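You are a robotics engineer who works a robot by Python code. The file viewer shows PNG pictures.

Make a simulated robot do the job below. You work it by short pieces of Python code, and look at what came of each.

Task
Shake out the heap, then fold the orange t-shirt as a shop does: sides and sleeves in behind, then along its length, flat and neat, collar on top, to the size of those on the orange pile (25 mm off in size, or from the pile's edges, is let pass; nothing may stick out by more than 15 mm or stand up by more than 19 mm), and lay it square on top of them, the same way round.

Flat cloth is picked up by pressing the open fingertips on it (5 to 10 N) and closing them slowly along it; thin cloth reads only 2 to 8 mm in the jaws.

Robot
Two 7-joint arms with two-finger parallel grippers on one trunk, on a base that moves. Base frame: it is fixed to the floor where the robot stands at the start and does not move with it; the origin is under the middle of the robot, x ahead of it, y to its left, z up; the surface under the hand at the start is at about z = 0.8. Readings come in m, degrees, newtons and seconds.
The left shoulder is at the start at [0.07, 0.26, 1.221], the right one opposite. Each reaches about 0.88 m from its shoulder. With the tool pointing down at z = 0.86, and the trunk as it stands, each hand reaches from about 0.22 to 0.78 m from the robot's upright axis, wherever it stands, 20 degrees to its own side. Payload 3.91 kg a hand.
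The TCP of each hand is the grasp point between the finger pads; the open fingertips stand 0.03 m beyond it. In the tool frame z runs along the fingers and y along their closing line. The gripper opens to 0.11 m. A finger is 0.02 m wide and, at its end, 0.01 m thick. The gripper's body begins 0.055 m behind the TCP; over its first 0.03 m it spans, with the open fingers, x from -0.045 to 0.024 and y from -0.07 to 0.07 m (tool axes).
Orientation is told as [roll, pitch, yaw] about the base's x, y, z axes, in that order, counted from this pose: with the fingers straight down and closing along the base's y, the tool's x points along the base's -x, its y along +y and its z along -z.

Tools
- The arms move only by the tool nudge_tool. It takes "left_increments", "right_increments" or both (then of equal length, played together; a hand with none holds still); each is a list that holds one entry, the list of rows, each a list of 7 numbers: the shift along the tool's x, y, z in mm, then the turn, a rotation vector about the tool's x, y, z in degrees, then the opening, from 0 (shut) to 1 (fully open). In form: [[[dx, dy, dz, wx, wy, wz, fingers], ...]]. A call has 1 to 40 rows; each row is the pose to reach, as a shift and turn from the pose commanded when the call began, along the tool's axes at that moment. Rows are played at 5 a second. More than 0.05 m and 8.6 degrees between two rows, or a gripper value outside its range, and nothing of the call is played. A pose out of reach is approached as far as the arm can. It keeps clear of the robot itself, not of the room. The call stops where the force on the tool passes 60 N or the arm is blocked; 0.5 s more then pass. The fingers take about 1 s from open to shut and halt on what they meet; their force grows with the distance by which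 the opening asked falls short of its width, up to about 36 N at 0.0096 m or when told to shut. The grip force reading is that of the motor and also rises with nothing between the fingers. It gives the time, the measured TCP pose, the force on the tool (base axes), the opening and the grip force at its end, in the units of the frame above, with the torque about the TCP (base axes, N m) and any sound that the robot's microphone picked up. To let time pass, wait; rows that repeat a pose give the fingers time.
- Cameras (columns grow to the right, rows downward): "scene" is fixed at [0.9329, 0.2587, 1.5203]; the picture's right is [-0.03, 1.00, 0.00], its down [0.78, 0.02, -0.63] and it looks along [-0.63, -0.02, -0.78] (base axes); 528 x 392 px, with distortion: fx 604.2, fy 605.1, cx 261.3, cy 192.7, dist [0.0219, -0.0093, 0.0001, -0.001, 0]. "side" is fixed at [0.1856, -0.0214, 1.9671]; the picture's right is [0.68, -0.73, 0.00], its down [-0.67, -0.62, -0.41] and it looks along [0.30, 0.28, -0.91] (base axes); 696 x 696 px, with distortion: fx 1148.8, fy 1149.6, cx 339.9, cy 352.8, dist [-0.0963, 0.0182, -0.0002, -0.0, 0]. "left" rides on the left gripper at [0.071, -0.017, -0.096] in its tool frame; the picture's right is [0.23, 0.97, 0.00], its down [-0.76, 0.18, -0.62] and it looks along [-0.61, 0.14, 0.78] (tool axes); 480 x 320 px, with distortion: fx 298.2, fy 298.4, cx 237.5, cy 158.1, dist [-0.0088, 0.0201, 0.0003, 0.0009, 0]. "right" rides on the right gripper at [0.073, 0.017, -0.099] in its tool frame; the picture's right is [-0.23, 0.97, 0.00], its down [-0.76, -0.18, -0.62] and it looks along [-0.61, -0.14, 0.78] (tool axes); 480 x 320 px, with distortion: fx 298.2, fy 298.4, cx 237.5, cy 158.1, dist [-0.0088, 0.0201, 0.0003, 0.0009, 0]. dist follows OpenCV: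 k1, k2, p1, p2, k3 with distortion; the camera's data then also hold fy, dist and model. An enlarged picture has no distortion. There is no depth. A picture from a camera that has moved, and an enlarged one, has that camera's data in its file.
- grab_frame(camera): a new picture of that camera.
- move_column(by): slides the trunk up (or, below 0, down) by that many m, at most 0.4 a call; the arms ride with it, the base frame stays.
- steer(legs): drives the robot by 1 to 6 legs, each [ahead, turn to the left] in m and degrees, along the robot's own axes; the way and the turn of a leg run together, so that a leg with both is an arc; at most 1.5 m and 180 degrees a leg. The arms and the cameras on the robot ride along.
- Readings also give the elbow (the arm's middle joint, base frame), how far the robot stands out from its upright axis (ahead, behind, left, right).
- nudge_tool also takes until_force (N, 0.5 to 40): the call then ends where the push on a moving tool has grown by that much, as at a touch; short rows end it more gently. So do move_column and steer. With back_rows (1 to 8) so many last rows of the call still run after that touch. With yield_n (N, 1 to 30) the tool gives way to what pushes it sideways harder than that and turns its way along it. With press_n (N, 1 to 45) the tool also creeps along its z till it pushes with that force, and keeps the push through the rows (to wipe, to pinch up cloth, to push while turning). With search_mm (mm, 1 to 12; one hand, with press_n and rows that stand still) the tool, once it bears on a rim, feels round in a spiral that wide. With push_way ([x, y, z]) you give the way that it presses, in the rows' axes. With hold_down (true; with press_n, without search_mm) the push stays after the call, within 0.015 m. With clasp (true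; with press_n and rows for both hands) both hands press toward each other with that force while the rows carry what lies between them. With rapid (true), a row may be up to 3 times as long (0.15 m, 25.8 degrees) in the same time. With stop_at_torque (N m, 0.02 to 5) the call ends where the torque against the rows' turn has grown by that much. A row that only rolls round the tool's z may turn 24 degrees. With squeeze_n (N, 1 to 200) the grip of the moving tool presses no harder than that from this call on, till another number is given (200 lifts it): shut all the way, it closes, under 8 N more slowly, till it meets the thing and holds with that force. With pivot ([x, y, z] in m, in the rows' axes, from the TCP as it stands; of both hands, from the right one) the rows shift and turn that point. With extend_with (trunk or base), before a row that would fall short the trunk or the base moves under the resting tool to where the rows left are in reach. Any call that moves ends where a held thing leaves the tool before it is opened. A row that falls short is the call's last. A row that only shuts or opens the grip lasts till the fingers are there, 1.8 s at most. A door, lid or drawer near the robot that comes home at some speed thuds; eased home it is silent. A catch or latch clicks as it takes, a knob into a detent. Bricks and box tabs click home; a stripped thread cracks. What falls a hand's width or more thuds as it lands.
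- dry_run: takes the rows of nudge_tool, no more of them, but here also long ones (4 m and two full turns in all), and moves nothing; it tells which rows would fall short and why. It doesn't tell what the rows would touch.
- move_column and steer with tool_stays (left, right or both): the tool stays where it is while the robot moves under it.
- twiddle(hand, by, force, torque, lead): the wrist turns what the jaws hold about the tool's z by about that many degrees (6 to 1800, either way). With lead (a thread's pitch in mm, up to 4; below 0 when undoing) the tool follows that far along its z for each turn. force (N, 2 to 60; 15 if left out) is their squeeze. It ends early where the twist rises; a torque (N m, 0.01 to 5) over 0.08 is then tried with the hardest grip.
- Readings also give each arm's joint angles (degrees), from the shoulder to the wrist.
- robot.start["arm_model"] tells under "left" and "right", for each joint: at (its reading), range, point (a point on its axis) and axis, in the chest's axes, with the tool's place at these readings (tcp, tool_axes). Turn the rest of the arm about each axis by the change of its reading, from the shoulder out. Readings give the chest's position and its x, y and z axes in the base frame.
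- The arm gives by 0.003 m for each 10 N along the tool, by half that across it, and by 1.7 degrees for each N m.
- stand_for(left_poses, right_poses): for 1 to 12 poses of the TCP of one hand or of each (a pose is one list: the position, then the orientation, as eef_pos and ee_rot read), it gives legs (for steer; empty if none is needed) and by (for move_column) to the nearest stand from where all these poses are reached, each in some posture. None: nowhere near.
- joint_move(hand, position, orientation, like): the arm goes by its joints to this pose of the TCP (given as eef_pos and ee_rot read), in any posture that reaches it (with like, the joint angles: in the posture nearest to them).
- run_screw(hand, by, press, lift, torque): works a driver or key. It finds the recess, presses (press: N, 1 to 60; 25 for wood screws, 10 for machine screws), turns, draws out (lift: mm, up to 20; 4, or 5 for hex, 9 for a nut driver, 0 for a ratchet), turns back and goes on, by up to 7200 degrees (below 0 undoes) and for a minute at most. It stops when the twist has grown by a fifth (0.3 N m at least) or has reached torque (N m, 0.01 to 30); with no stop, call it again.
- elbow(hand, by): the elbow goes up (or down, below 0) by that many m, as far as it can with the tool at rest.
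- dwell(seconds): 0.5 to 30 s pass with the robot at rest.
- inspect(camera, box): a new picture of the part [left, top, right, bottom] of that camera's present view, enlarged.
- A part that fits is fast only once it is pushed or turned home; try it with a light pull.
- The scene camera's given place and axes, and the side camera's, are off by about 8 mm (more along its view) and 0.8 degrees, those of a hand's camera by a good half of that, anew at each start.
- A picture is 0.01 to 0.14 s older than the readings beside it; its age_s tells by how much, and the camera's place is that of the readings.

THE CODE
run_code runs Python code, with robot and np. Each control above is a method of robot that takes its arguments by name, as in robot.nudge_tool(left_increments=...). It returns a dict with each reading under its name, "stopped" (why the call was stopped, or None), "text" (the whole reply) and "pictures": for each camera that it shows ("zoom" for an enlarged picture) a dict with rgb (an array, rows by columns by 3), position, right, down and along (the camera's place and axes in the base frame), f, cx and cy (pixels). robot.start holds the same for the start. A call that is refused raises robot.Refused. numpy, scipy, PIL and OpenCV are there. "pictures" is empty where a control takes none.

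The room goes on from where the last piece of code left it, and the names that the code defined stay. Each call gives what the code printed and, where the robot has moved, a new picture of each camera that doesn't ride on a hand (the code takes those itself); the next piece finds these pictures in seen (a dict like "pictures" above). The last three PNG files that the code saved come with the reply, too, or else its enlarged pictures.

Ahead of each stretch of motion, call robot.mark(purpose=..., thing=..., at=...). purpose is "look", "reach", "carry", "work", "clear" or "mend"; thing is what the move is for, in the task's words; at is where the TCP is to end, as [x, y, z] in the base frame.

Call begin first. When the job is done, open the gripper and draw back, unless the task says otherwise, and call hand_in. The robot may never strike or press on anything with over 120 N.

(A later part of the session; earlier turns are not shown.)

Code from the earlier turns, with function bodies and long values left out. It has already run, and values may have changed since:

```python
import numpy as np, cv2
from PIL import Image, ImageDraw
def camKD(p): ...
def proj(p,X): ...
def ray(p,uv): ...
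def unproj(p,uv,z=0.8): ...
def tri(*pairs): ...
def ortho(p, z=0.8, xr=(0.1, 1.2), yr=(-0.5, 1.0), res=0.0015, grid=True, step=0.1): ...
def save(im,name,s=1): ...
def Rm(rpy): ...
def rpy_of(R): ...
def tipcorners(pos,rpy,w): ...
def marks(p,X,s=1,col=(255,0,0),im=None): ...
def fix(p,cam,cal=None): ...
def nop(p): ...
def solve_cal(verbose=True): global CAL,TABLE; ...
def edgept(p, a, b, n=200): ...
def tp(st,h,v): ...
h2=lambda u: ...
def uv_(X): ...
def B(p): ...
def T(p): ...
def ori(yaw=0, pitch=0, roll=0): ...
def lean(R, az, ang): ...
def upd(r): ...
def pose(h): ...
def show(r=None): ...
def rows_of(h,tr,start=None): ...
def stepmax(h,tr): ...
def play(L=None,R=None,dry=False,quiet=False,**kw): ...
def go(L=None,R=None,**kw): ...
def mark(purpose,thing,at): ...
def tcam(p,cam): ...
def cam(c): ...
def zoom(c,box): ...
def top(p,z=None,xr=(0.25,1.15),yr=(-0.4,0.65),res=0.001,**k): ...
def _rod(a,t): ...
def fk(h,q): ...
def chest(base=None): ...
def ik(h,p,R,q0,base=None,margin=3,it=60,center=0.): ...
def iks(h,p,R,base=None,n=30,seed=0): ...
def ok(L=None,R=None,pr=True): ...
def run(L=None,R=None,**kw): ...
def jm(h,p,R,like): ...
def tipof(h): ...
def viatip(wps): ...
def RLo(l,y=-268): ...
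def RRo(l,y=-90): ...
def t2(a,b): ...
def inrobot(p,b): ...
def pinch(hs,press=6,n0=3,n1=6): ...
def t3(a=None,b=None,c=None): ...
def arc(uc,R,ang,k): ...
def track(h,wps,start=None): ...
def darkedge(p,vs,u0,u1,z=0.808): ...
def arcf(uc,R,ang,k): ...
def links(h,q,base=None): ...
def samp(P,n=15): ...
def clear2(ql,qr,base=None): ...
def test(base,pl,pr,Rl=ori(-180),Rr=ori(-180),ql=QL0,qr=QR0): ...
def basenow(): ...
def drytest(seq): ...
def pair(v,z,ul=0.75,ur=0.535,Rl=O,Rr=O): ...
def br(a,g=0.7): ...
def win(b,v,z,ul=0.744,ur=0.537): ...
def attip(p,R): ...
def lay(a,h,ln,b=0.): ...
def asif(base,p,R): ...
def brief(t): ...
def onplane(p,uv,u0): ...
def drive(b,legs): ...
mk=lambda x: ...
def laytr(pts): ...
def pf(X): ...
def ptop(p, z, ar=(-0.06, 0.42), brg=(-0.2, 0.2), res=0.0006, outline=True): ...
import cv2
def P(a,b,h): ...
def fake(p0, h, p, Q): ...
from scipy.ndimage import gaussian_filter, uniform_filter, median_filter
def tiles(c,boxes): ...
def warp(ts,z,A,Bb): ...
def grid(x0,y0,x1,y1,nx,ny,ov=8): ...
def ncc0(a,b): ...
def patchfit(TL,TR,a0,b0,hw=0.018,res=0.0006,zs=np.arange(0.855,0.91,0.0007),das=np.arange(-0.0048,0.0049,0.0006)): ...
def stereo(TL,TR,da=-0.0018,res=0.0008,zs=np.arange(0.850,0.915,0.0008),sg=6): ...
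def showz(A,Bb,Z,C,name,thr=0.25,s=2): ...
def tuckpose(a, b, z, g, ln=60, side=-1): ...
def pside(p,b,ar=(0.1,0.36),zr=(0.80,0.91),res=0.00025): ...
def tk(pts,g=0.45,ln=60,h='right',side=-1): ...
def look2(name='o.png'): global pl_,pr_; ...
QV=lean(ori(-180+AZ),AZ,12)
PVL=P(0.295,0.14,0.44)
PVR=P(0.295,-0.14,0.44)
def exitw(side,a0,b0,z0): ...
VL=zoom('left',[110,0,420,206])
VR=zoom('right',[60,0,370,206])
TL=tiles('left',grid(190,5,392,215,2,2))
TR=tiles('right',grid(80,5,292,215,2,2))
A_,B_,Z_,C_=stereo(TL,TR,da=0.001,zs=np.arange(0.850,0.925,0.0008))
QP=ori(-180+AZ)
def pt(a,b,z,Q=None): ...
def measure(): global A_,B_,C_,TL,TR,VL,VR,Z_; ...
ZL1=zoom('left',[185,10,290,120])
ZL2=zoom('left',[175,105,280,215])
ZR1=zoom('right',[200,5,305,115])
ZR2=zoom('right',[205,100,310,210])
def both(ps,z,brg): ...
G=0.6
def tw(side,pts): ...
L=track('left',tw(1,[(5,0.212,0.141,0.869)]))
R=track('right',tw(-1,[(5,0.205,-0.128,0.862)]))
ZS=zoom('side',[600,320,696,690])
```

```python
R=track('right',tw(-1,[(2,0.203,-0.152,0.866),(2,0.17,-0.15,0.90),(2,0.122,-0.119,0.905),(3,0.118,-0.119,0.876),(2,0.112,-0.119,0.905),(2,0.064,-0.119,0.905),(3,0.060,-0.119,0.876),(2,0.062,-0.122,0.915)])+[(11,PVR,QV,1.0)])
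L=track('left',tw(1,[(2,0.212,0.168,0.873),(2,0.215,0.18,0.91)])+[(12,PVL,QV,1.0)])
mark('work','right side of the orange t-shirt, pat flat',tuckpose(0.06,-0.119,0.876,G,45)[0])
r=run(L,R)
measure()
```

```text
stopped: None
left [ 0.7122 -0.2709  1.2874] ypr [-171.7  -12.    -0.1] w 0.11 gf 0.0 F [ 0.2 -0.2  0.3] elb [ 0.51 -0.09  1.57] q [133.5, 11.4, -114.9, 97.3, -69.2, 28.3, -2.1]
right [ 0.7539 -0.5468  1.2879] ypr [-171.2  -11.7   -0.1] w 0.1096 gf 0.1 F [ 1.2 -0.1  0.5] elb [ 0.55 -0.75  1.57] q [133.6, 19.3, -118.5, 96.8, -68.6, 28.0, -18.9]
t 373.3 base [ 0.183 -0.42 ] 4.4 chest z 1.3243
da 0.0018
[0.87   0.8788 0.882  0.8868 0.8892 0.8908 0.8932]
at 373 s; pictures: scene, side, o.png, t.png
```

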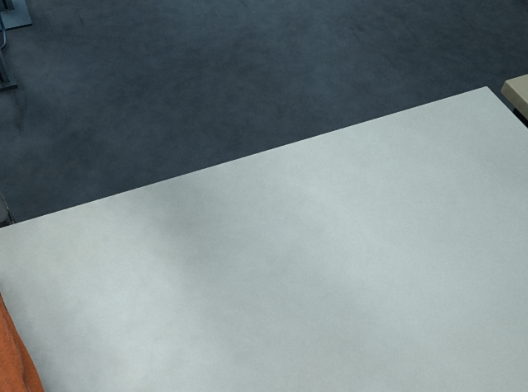

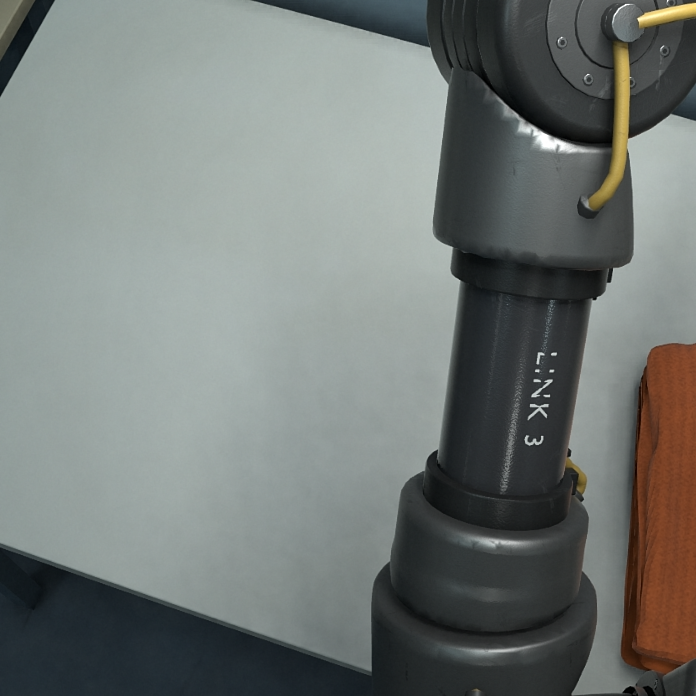

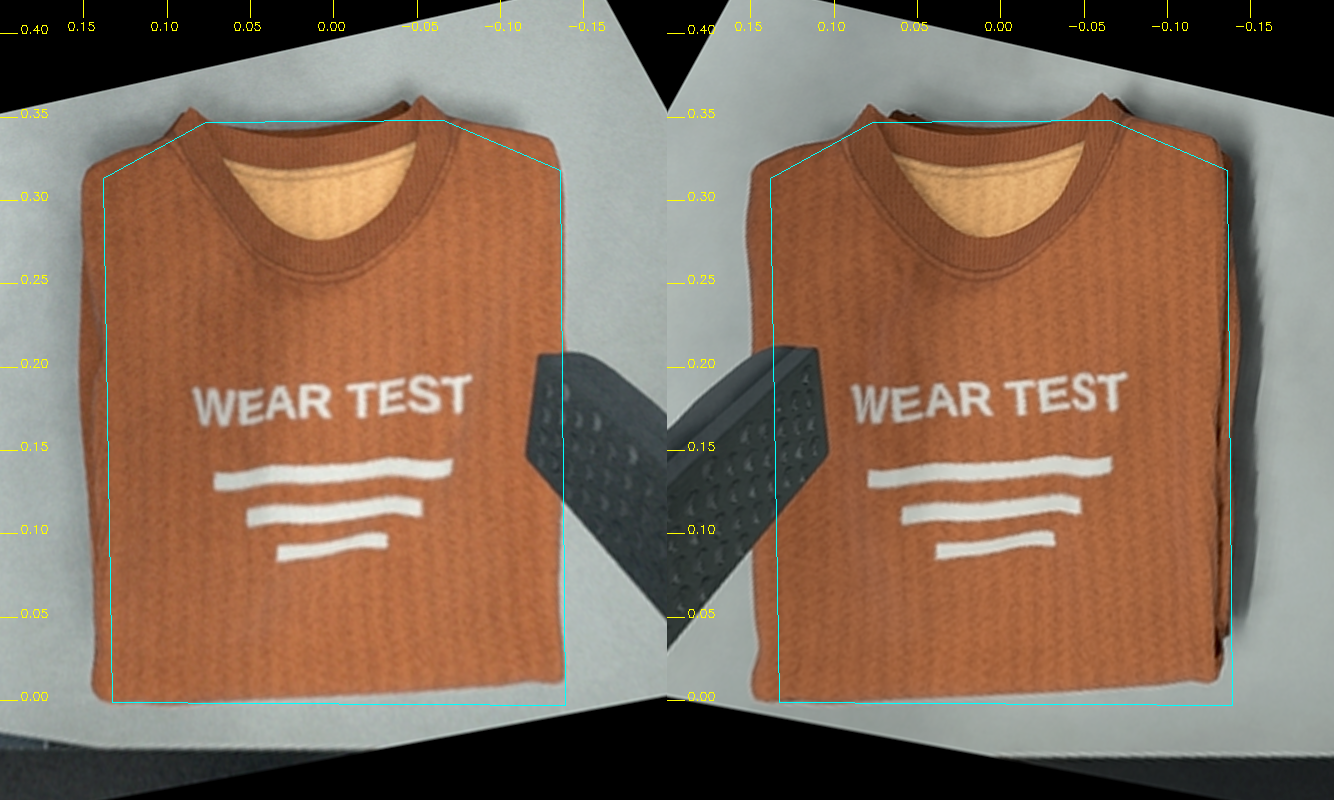

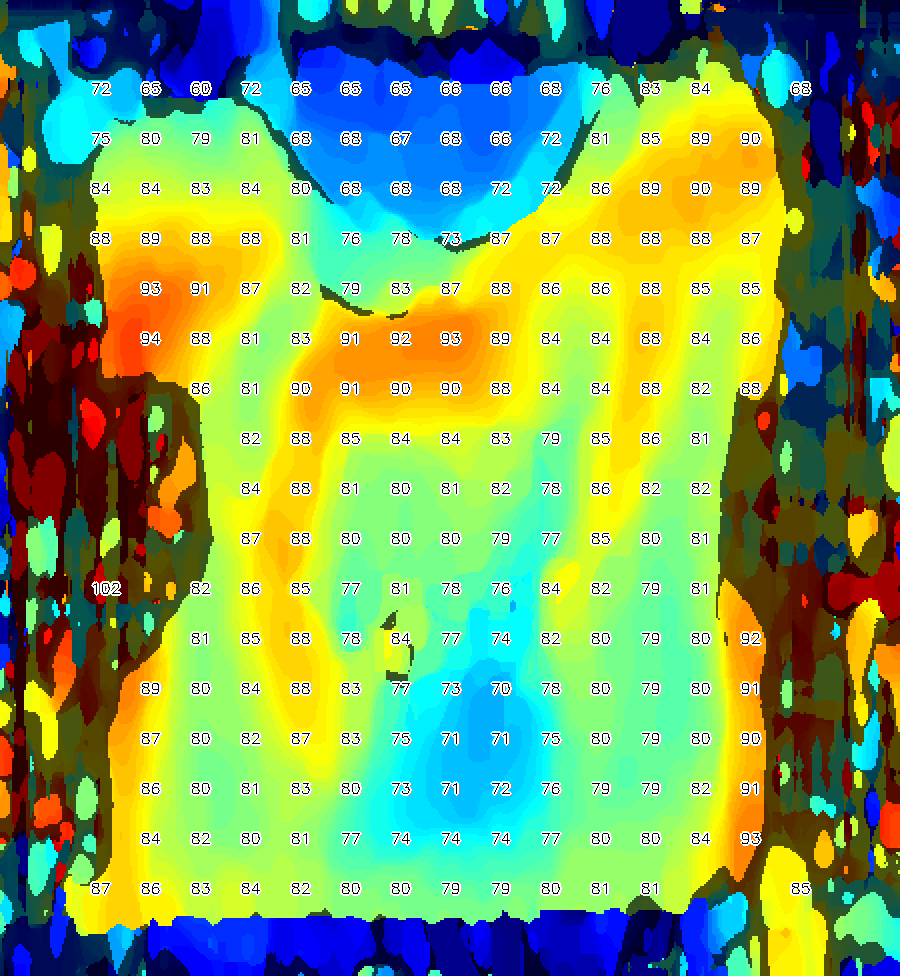

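```python
TS=[zoom('side',[615,330+i*85,696,425+i*85]) for i in range(4)]
TL2=tiles('left',grid(195,10,265,200,1,3))
def fit2(T1,T2,a0,b0,z,hw=0.014,res=0.0005,n=12):
    A=np.arange(a0+hw,a0-hw,-res); Bb=np.arange(b0+0.009,b0-0.009,-res)
    A2=A[0]+n*res-res*np.arange(len(A)+2*n); B2=Bb[0]+n*res-res*np.arange(len(Bb)+2*n)
    a,_=warp(T1,z,A,Bb); b,_=warp(T2,z,A2,B2); m=cv2.matchTemplate(np.clip(b,-.06,.06),np.clip(a,-.06,.06),cv2.TM_CCOEFF_NORMED)
    i,j=np.unravel_index(m.argmax(),m.shape); return round(float(m.max()),2),round((n-i)*res,4),round((n-j)*res,4)
zat=lambda a,b: Z_[np.argmin(abs(A_-a)),np.argmin(abs(B_-b))]
for a0,b0 in [(0.28,0.12),(0.26,0.115),(0.08,0.105),(0.05,0.11),(0.11,0.105)]: print(a0,b0,zat(a0,b0).round(4),fit2(TL2,TS,a0,b0,zat(a0,b0)))
```

```text
0.28 0.12 0.8876 (0.35, np.float64(-0.0035), np.float64(0.002))
0.26 0.115 0.8916 (0.43, np.float64(-0.003), np.float64(0.002))
0.08 0.105 0.8812 (0.31, np.float64(-0.006), np.float64(0.002))
0.05 0.11 0.882 (0.39, np.float64(-0.006), np.float64(0.002))
0.11 0.105 0.8812 (0.33, np.float64(-0.005), np.float64(0.002))
at 373 s; pictures: 664_zoom.png, 665_zoom.png, 666_zoom.png
```

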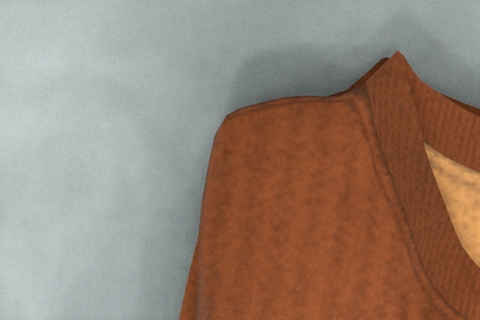

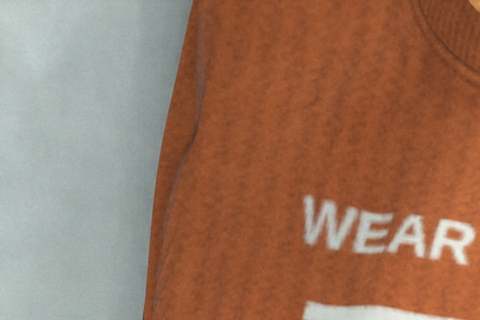

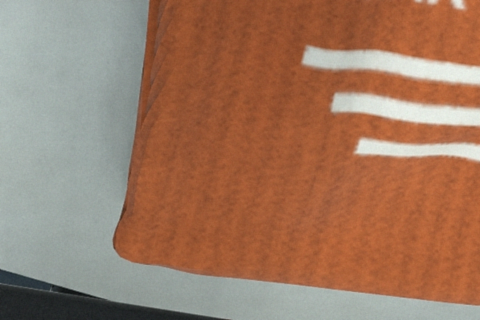

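```python
def zfit(a0,b0,hw=0.014,hb=0.005,res=0.0005):
    A=np.arange(a0+hw,a0-hw,-res); Bb=np.arange(b0+hb,b0-hb,-res); da=np.interp(a0,[0.07,0.27],[-0.0058,-0.0033]); out=[]
    for z in np.arange(0.874,0.912,0.0007):
        a,_=warp(TL2,z,A,Bb); b,_=warp(TS,z,A+da,Bb+0.002)
        a=a-a.mean(0); b=b-b.mean(0); out.append((ncc0(gaussian_filter(a,1.5),gaussian_filter(b,1.5)),z))
    c,z=max(out); return f'{(z-0.8)*1000:.0f}({c:.2f})'
for a0 in np.arange(0.27,0.09,-0.02): print(round(a0,2),[zfit(a0,b0) for b0 in (0.136,0.128,0.12,0.11,0.10)])
save(br(zoom('scene',[0,280,84,392])['rgb'],0.8),'z1.png',1.5)
```

```text
0.27 ['89(0.61)', '89(0.40)', '89(0.40)', '90(0.61)', '89(0.52)']
0.25 ['92(0.48)', '94(0.60)', '94(0.67)', '93(0.70)', '92(0.62)']
0.23 ['94(0.40)', '96(0.70)', '94(0.51)', '91(0.66)', '88(0.45)']
0.21 ['81(0.54)', '95(0.67)', '92(0.39)', '89(0.47)', '85(0.51)']
0.19 ['94(0.53)', '94(0.54)', '92(0.40)', '87(0.55)', '85(0.70)']
0.17 ['95(0.71)', '94(0.60)', '92(0.31)', '86(0.62)', '85(0.66)']
0.15 ['94(0.58)', '94(0.47)', '87(0.27)', '85(0.53)', '82(0.57)']
0.13 ['94(0.64)', '94(0.51)', '92(0.23)', '84(0.37)', '81(0.77)']
0.11 ['103(0.56)', '94(0.51)', '92(0.27)', '84(0.25)', '81(0.74)']
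at 373 s; pictures: z1.png
```

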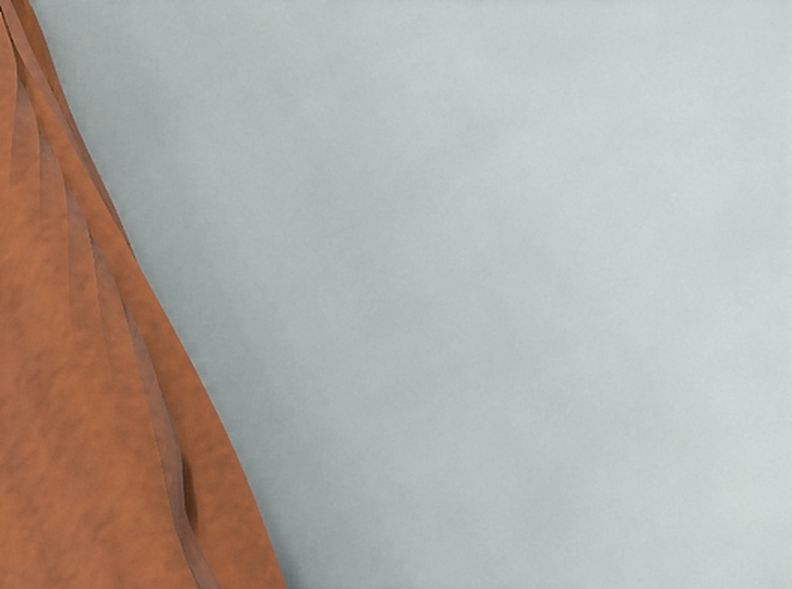

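```python
G=0.5
def tw(side,pts,ln=58): return [(n,*tuckpose(a,b,z,G,ln,side),G) for n,a,b,z in pts]
L=track('left',[(10,pt(0.208,0.122,0.935),QP,0.1),(2,pt(0.205,0.121,0.902),QP,0.1),(3,pt(0.205,0.121,0.872),QP,0.1)])
R=track('right',tw(-1,[(10,0.208,-0.172,0.915),(3,0.205,-0.152,0.872),(2,0.205,-0.143,0.864)]))
mark('mend','right side fold of the orange t-shirt',tuckpose(0.205,-0.12,0.864,G,58)[0])
r=run(L,R)
look2('z1.png')
R=track('right',tw(-1,[(5,0.205,-0.119,0.864)]))
r=run(None,R,until_force=4)
look2()
```

```text
stopped: None
left [ 0.6254 -0.3037  0.9031] ypr [-171.2   -0.1   -0.1] w 0.0106 gf 0.1 F [ 0.2 -0.2  1.1] elb [ 0.61 -0.11  1.3 ] q [89.0, 6.1, -124.2, 99.3, -56.3, -6.2, 6.0]
right [ 0.6675 -0.571   0.909 ] ypr [-171.4   -0.5  -58. ] w 0.0549 gf 0.1 F [ 1.3 -0.3  0.6] elb [ 0.55 -0.91  1.22] q [71.5, 46.3, -117.2, 90.9, -10.6, 31.3, -44.7]
t 377.2 base [ 0.183 -0.42 ] 4.4 chest z 1.3257
stopped: None
left [ 0.6254 -0.3037  0.9031] ypr [-171.2   -0.1   -0.1] w 0.0106 gf 0.0 F [ 0.1 -0.2  1. ] elb [ 0.61 -0.11  1.3 ] q [89.0, 6.1, -124.2, 99.3, -56.3, -6.2, 6.0]
right [ 0.6627 -0.5462  0.9106] ypr [-171.4    0.2  -57.8] w 0.0549 gf 0.0 F [ 1.1 -0.6  0.9] elb [ 0.56 -0.9   1.22] q [71.1, 44.3, -116.2, 92.5, -11.2, 28.1, -42.9]
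t 378.7 base [ 0.183 -0.42 ] 4.4 chest z 1.3258
at 379 s; pictures: scene, side, z1.png, o.png
```

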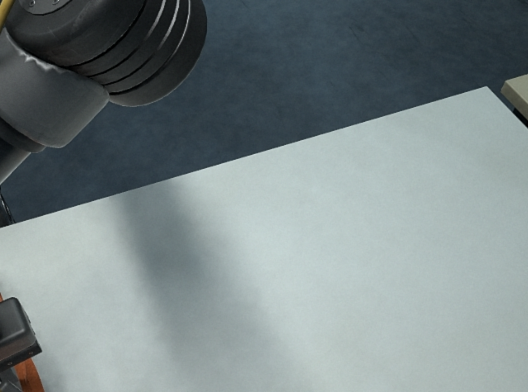

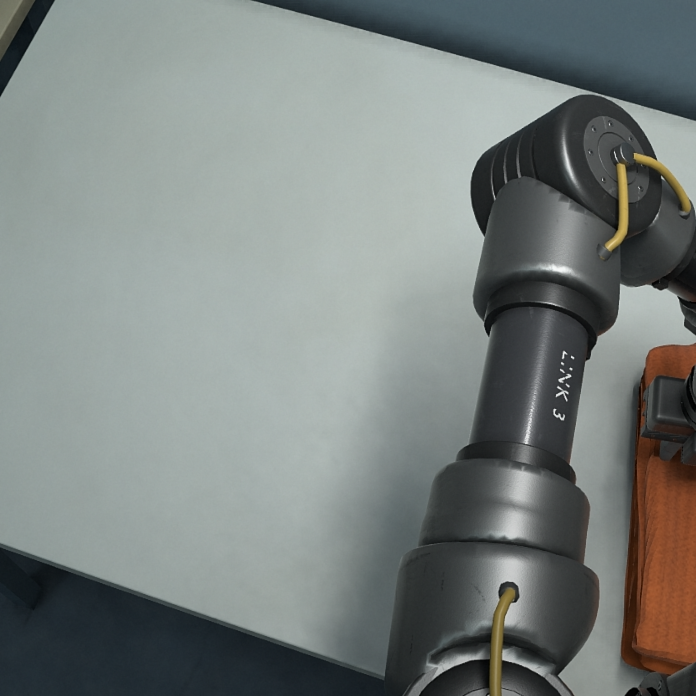

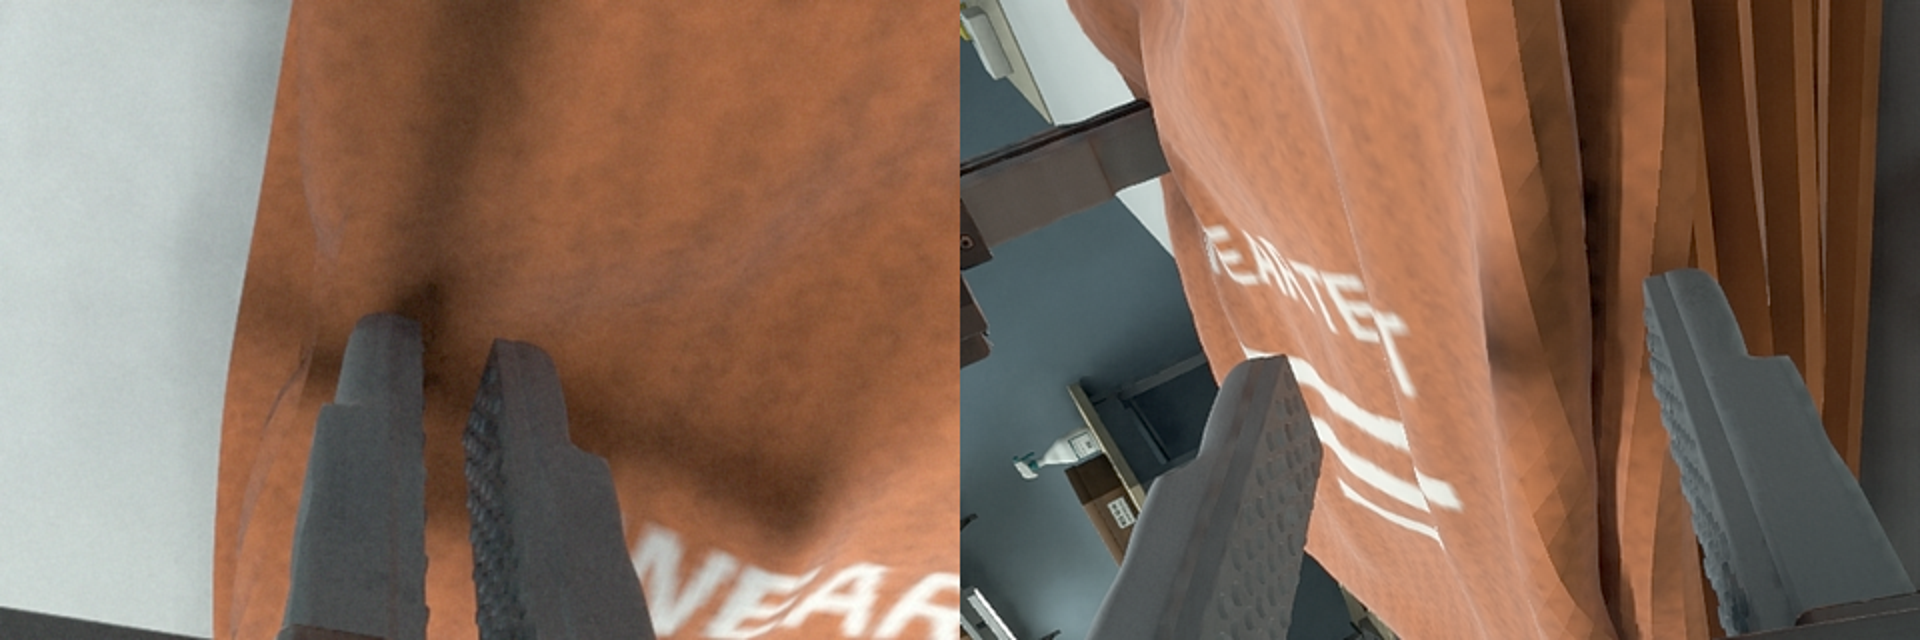

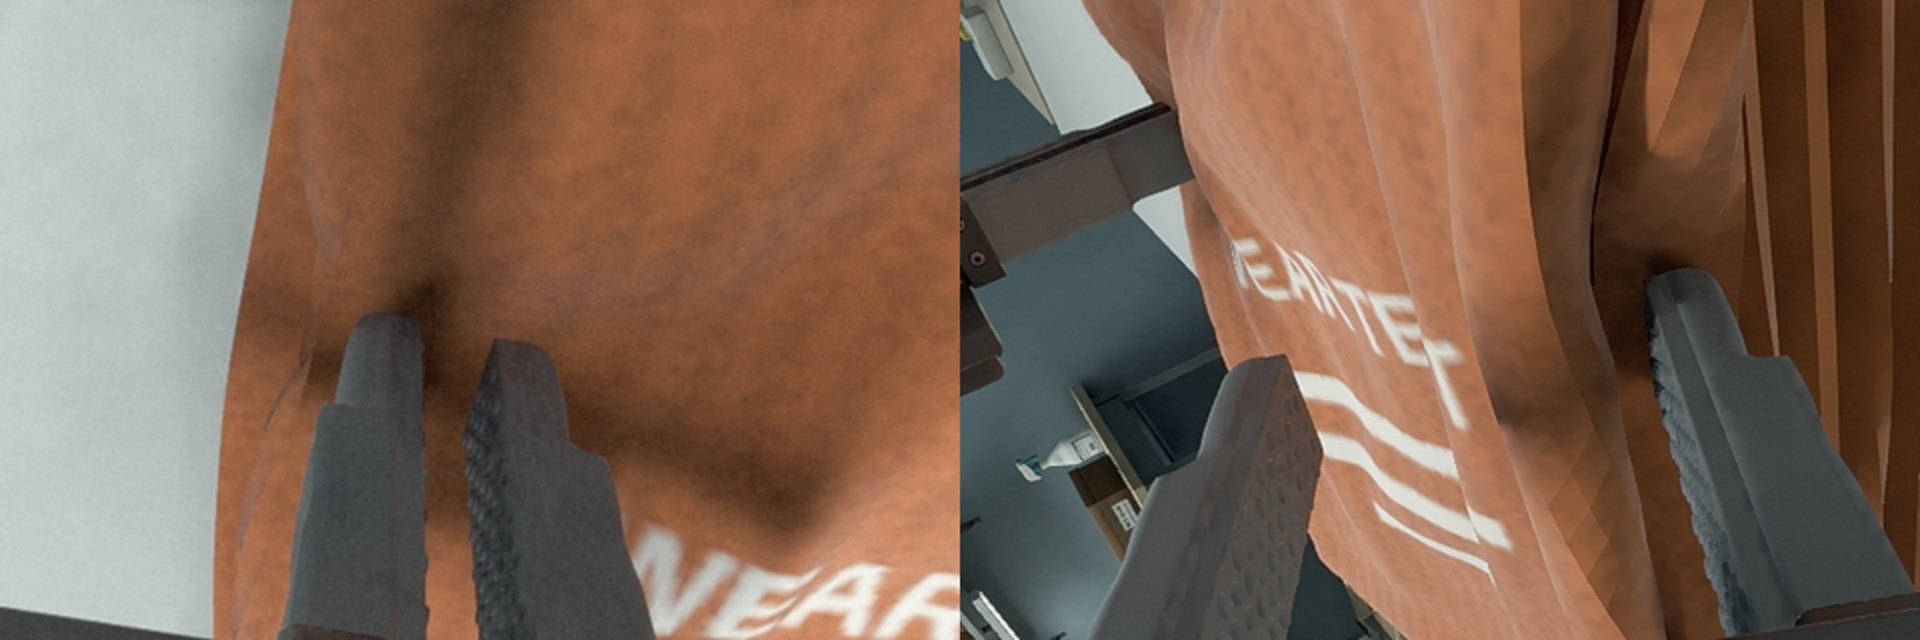

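```python
R=track('right',tw(-1,[(1,0.205,-0.119,0.8615),(3,0.205,-0.110,0.8615)]))
r=run(None,R,until_force=4)
look2('z1.png')
R=track('right',tw(-1,[(2,0.205,-0.113,0.869),(3,0.205,-0.155,0.875),(2,0.21,-0.17,0.92)])+[(11,PVR,QV,1.0)])
L=track('left',[(5,None,None,0.1),(2,pt(0.207,0.122,0.925),QP,0.2),(11,PVL,QV,1.0)])
mark('clear','folded orange t-shirt',PVR)
r=run(L,R)
measure()
```

```text
stopped: stopped in row 3 (right hand): the force on the tool changed by as much as was asked; the commanded pose now lies on the row's line, as far along as the tool got
left [ 0.6251 -0.3038  0.9036] ypr [-171.2   -0.1   -0.1] w 0.0106 gf 0.0 F [ 0.2 -0.2  0.8] elb [ 0.61 -0.11  1.3 ] q [89.1, 6.1, -124.2, 99.3, -56.3, -6.2, 6.0]
right [ 0.6631 -0.547   0.9084] ypr [-171.4   -0.1  -58.2] w 0.0547 gf 0.0 F [ 1.4 -0.4  2.8] elb [ 0.56 -0.9   1.22] q [70.6, 44.3, -116.0, 91.9, -10.7, 28.7, -43.4]
t 379.8 base [ 0.183 -0.42 ] 4.4 chest z 1.3258
stopped: None
left [ 0.7111 -0.269   1.2872] ypr [-171.2  -11.7    0. ] w 0.1096 gf 0.0 F [ 0.  -0.1  0.3] elb [ 0.51 -0.08  1.57] q [133.0, 12.0, -114.3, 97.5, -69.8, 28.0, -2.0]
right [ 0.7532 -0.5458  1.2865] ypr [-171.6  -11.8   -0.1] w 0.11 gf 0.0 F [ 1.5 -0.3  0.7] elb [ 0.56 -0.75  1.56] q [131.7, 19.8, -115.5, 96.7, -71.2, 26.4, -18.7]
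t 384.6 base [ 0.183 -0.42 ] 4.4 chest z 1.3261
da 0.0012
[0.8684 0.878  0.882  0.886  0.8884 0.89   0.8916]
at 385 s; pictures: scene, side, z1.png, o.png, t.png
```

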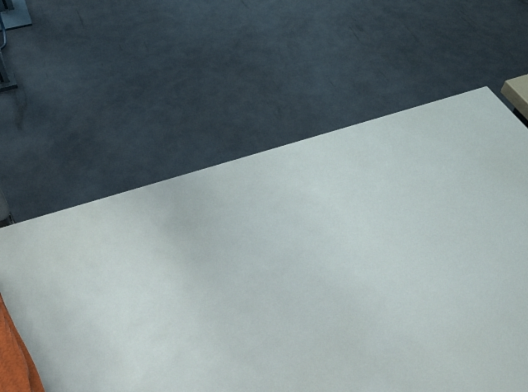

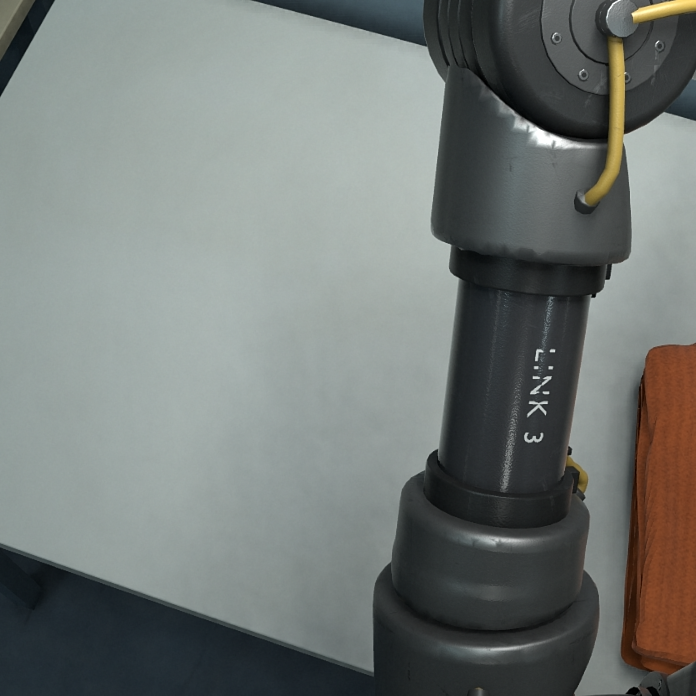

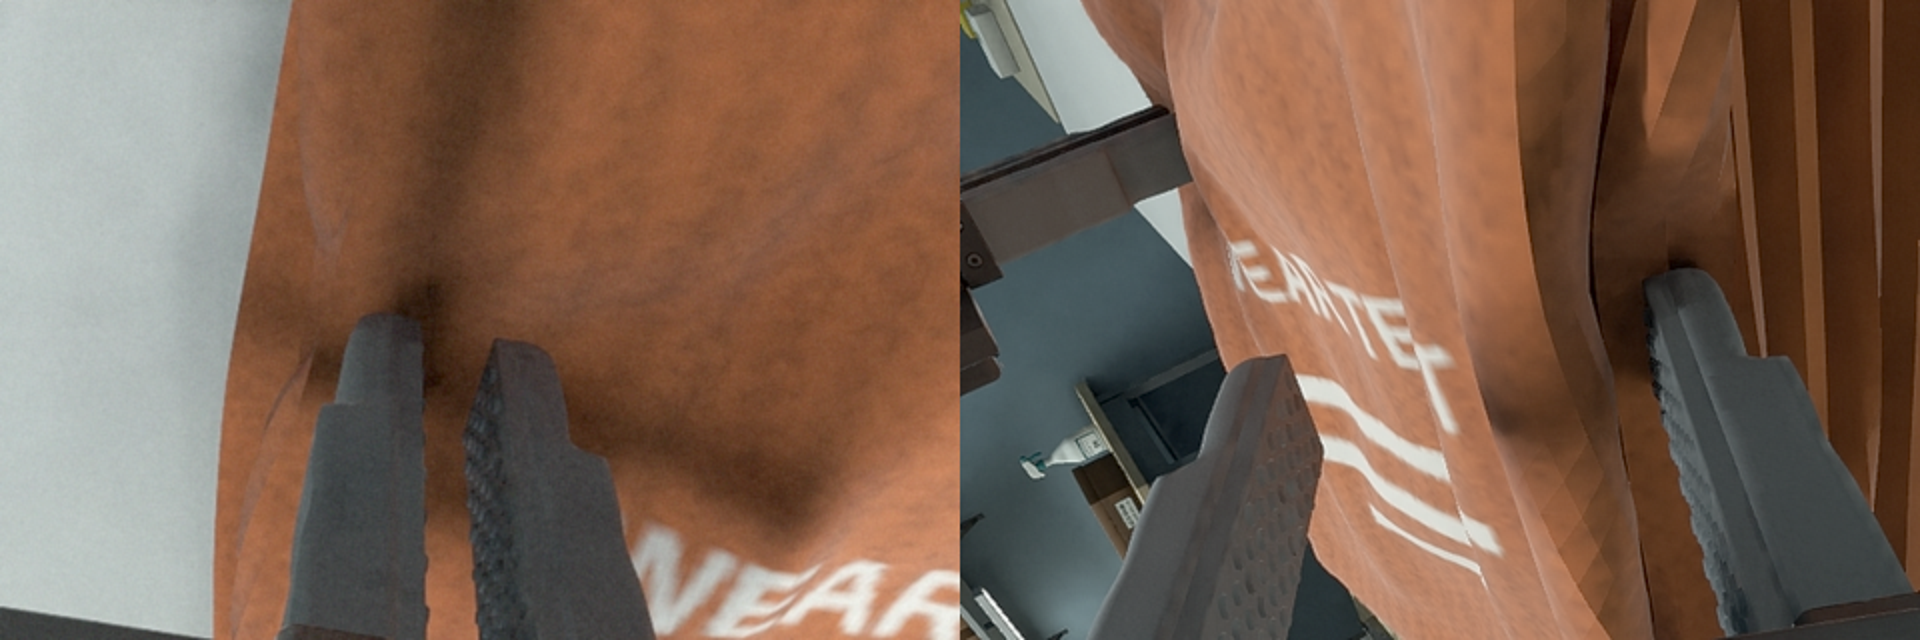

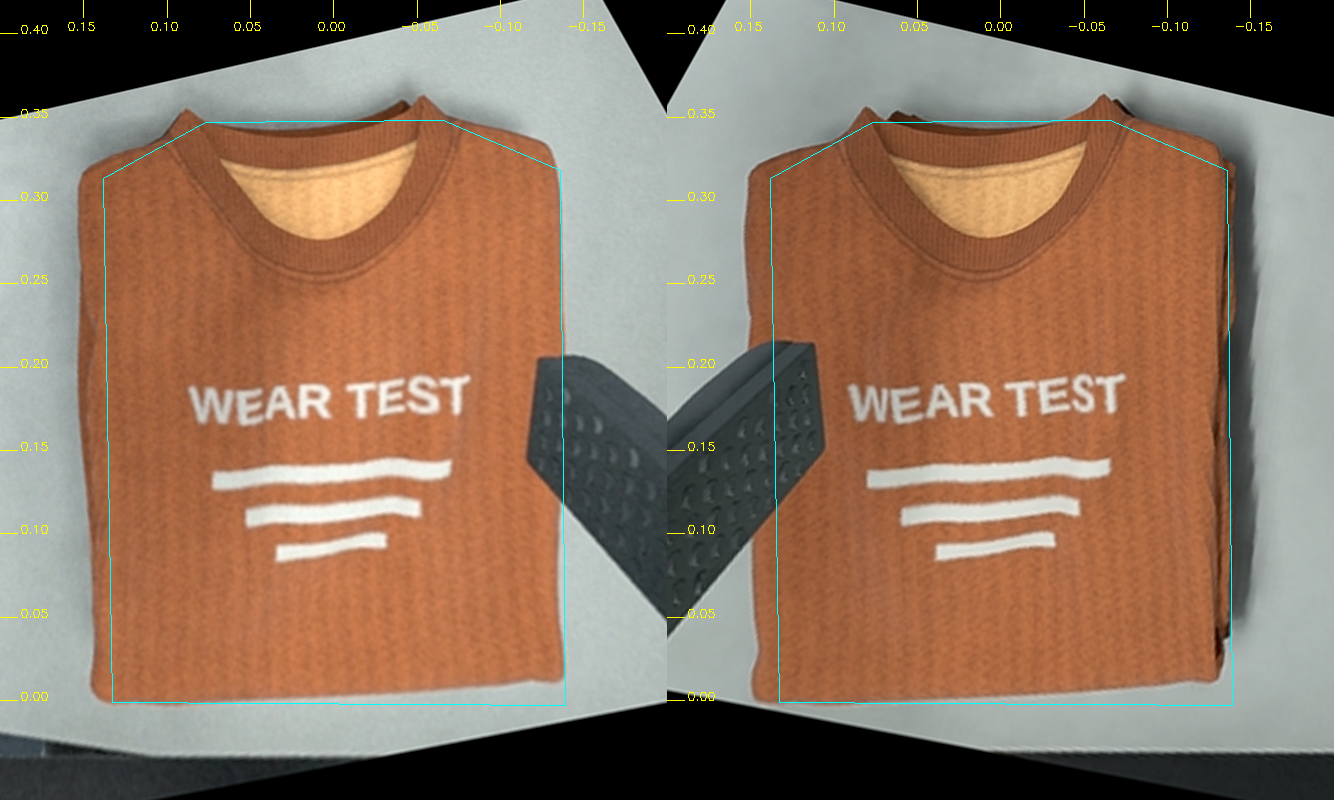

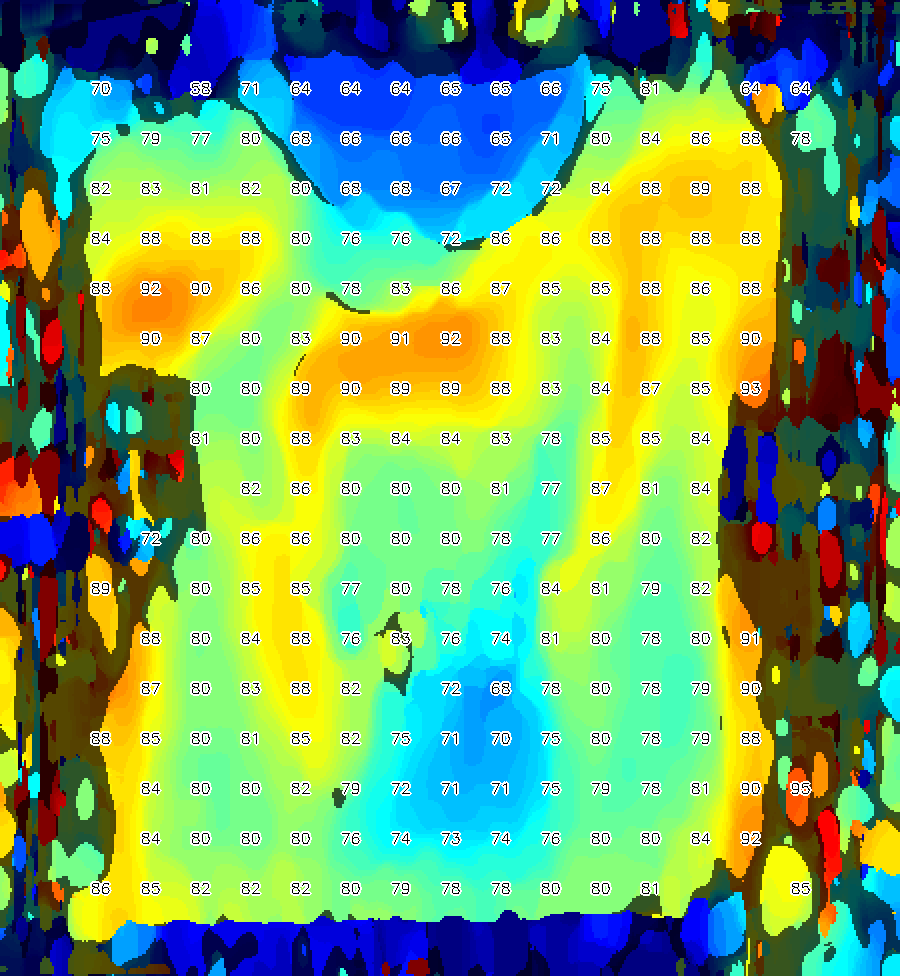

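```python
ZL1=zoom('left',[185,10,290,120]); ZL2=zoom('left',[175,105,280,215]); ZR1=zoom('right',[200,5,305,115]); ZR2=zoom('right',[205,100,310,210])
Image.fromarray(np.hstack([both([ZL1,ZL2],0.872,(0.10,0.18)),both([ZR1,ZR2],0.865,(-0.17,-0.09)),both([zoom('side',[600,320,696,510]),zoom('side',[600,500,696,690])],0.845,(0.10,0.18))])).resize((900,1462),Image.BICUBIC).save('t.png')
Image.fromarray(br(np.hstack([cam('left')['rgb'],cam('right')['rgb']]),0.85)).resize((1920,640),Image.BICUBIC).save('o.png')
show()
```

```text
left [ 0.7111 -0.269   1.2872] ypr [-171.2  -11.7    0. ] w 0.1096 gf 0.0 F [ 0.  -0.1  0.3] elb [ 0.51 -0.08  1.57] q [133.0, 12.0, -114.3, 97.5, -69.8, 28.0, -2.0]
right [ 0.7532 -0.5458  1.2865] ypr [-171.6  -11.8   -0.1] w 0.11 gf 0.0 F [ 1.5 -0.3  0.7] elb [ 0.56 -0.75  1.56] q [131.7, 19.8, -115.5, 96.7, -71.2, 26.4, -18.7]
t 384.6 base [ 0.183 -0.42 ] 4.4 chest z 1.3261
at 385 s; pictures: t.png, o.png
```

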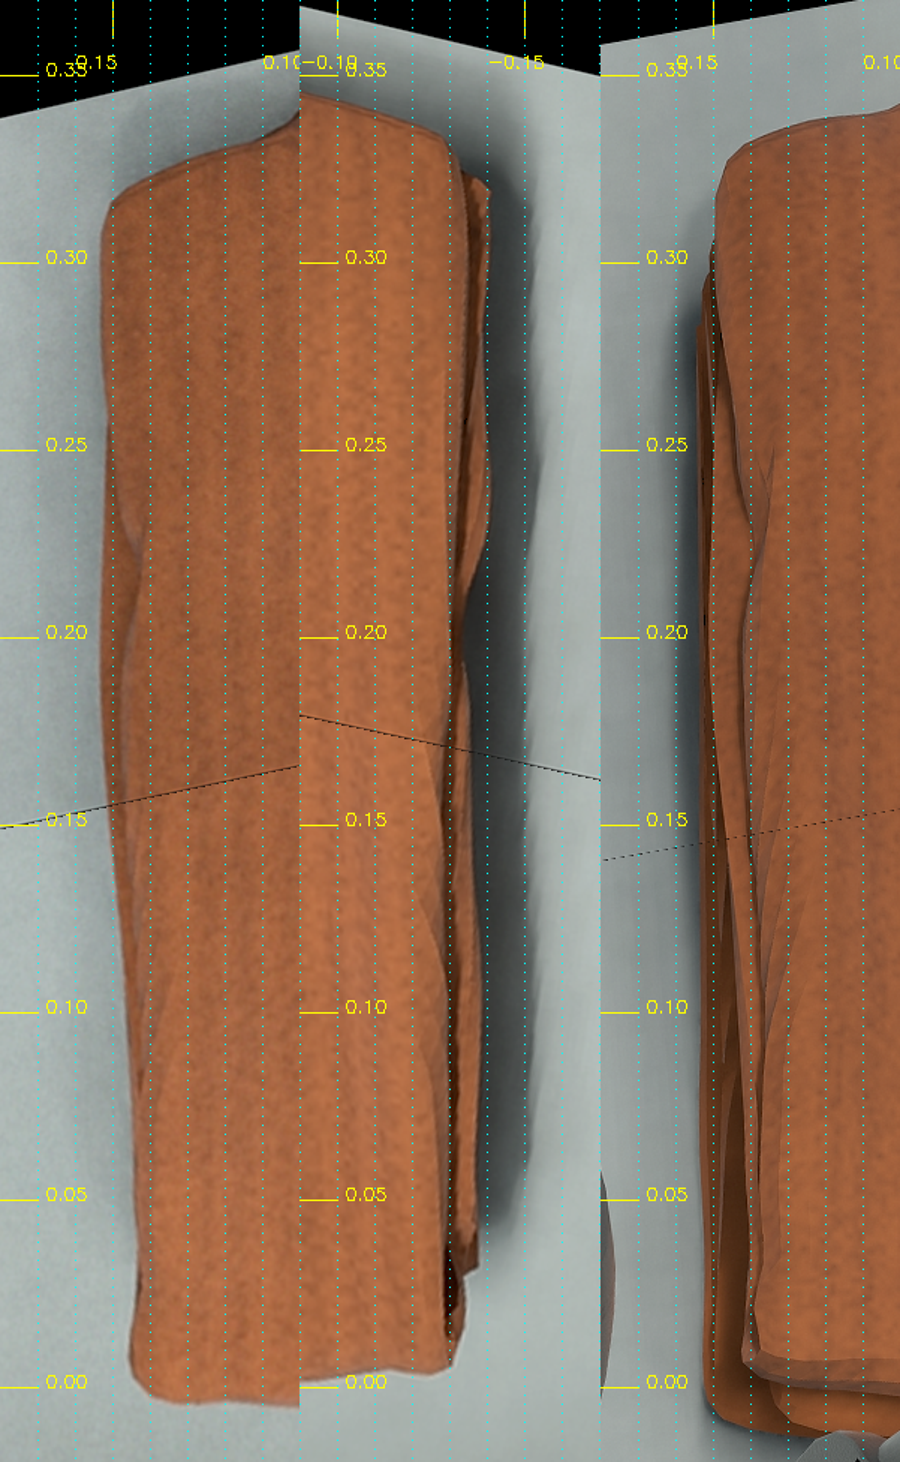

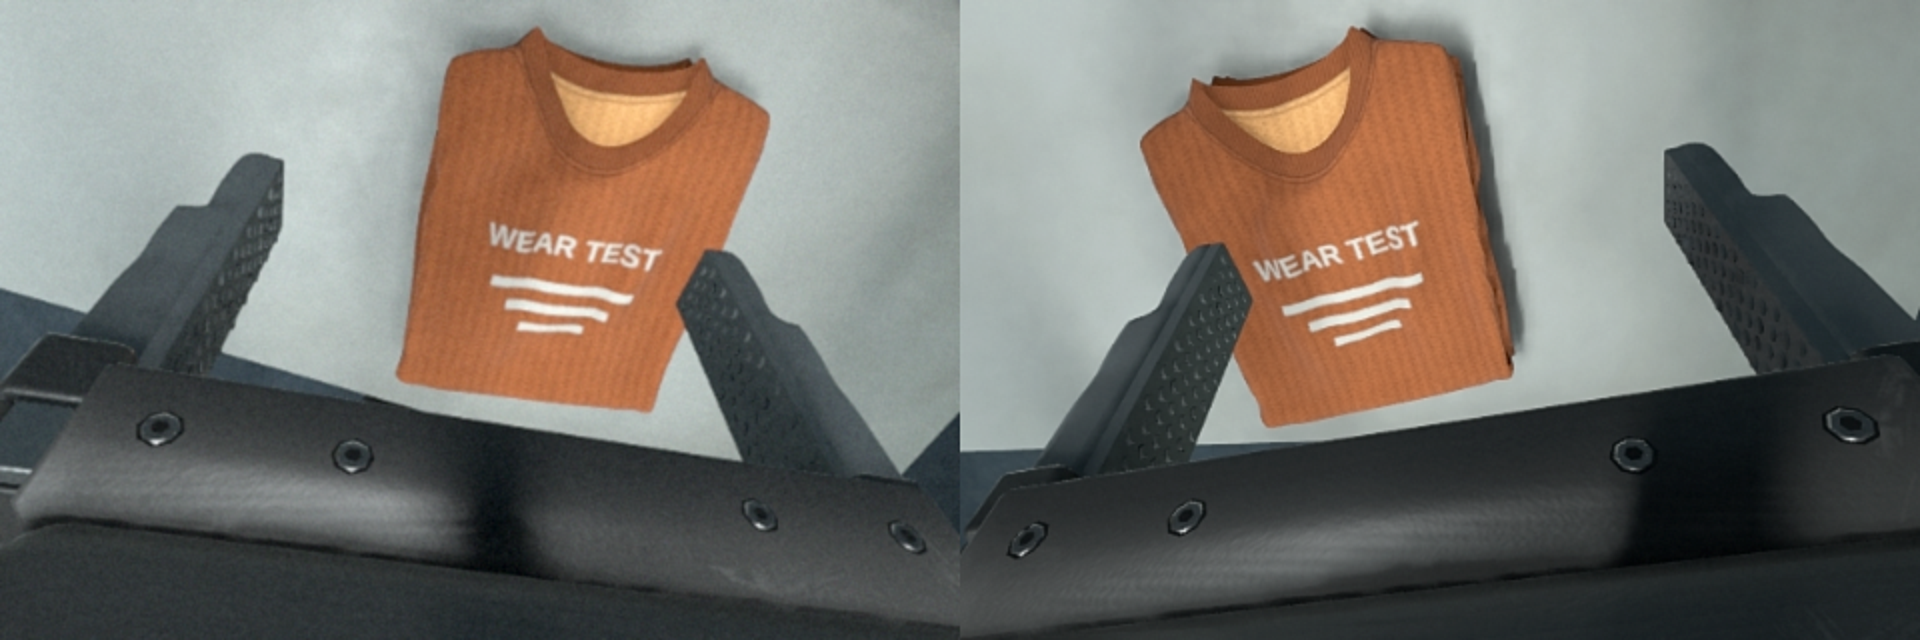

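Request:
hand_in()

```text
Handed in.
```

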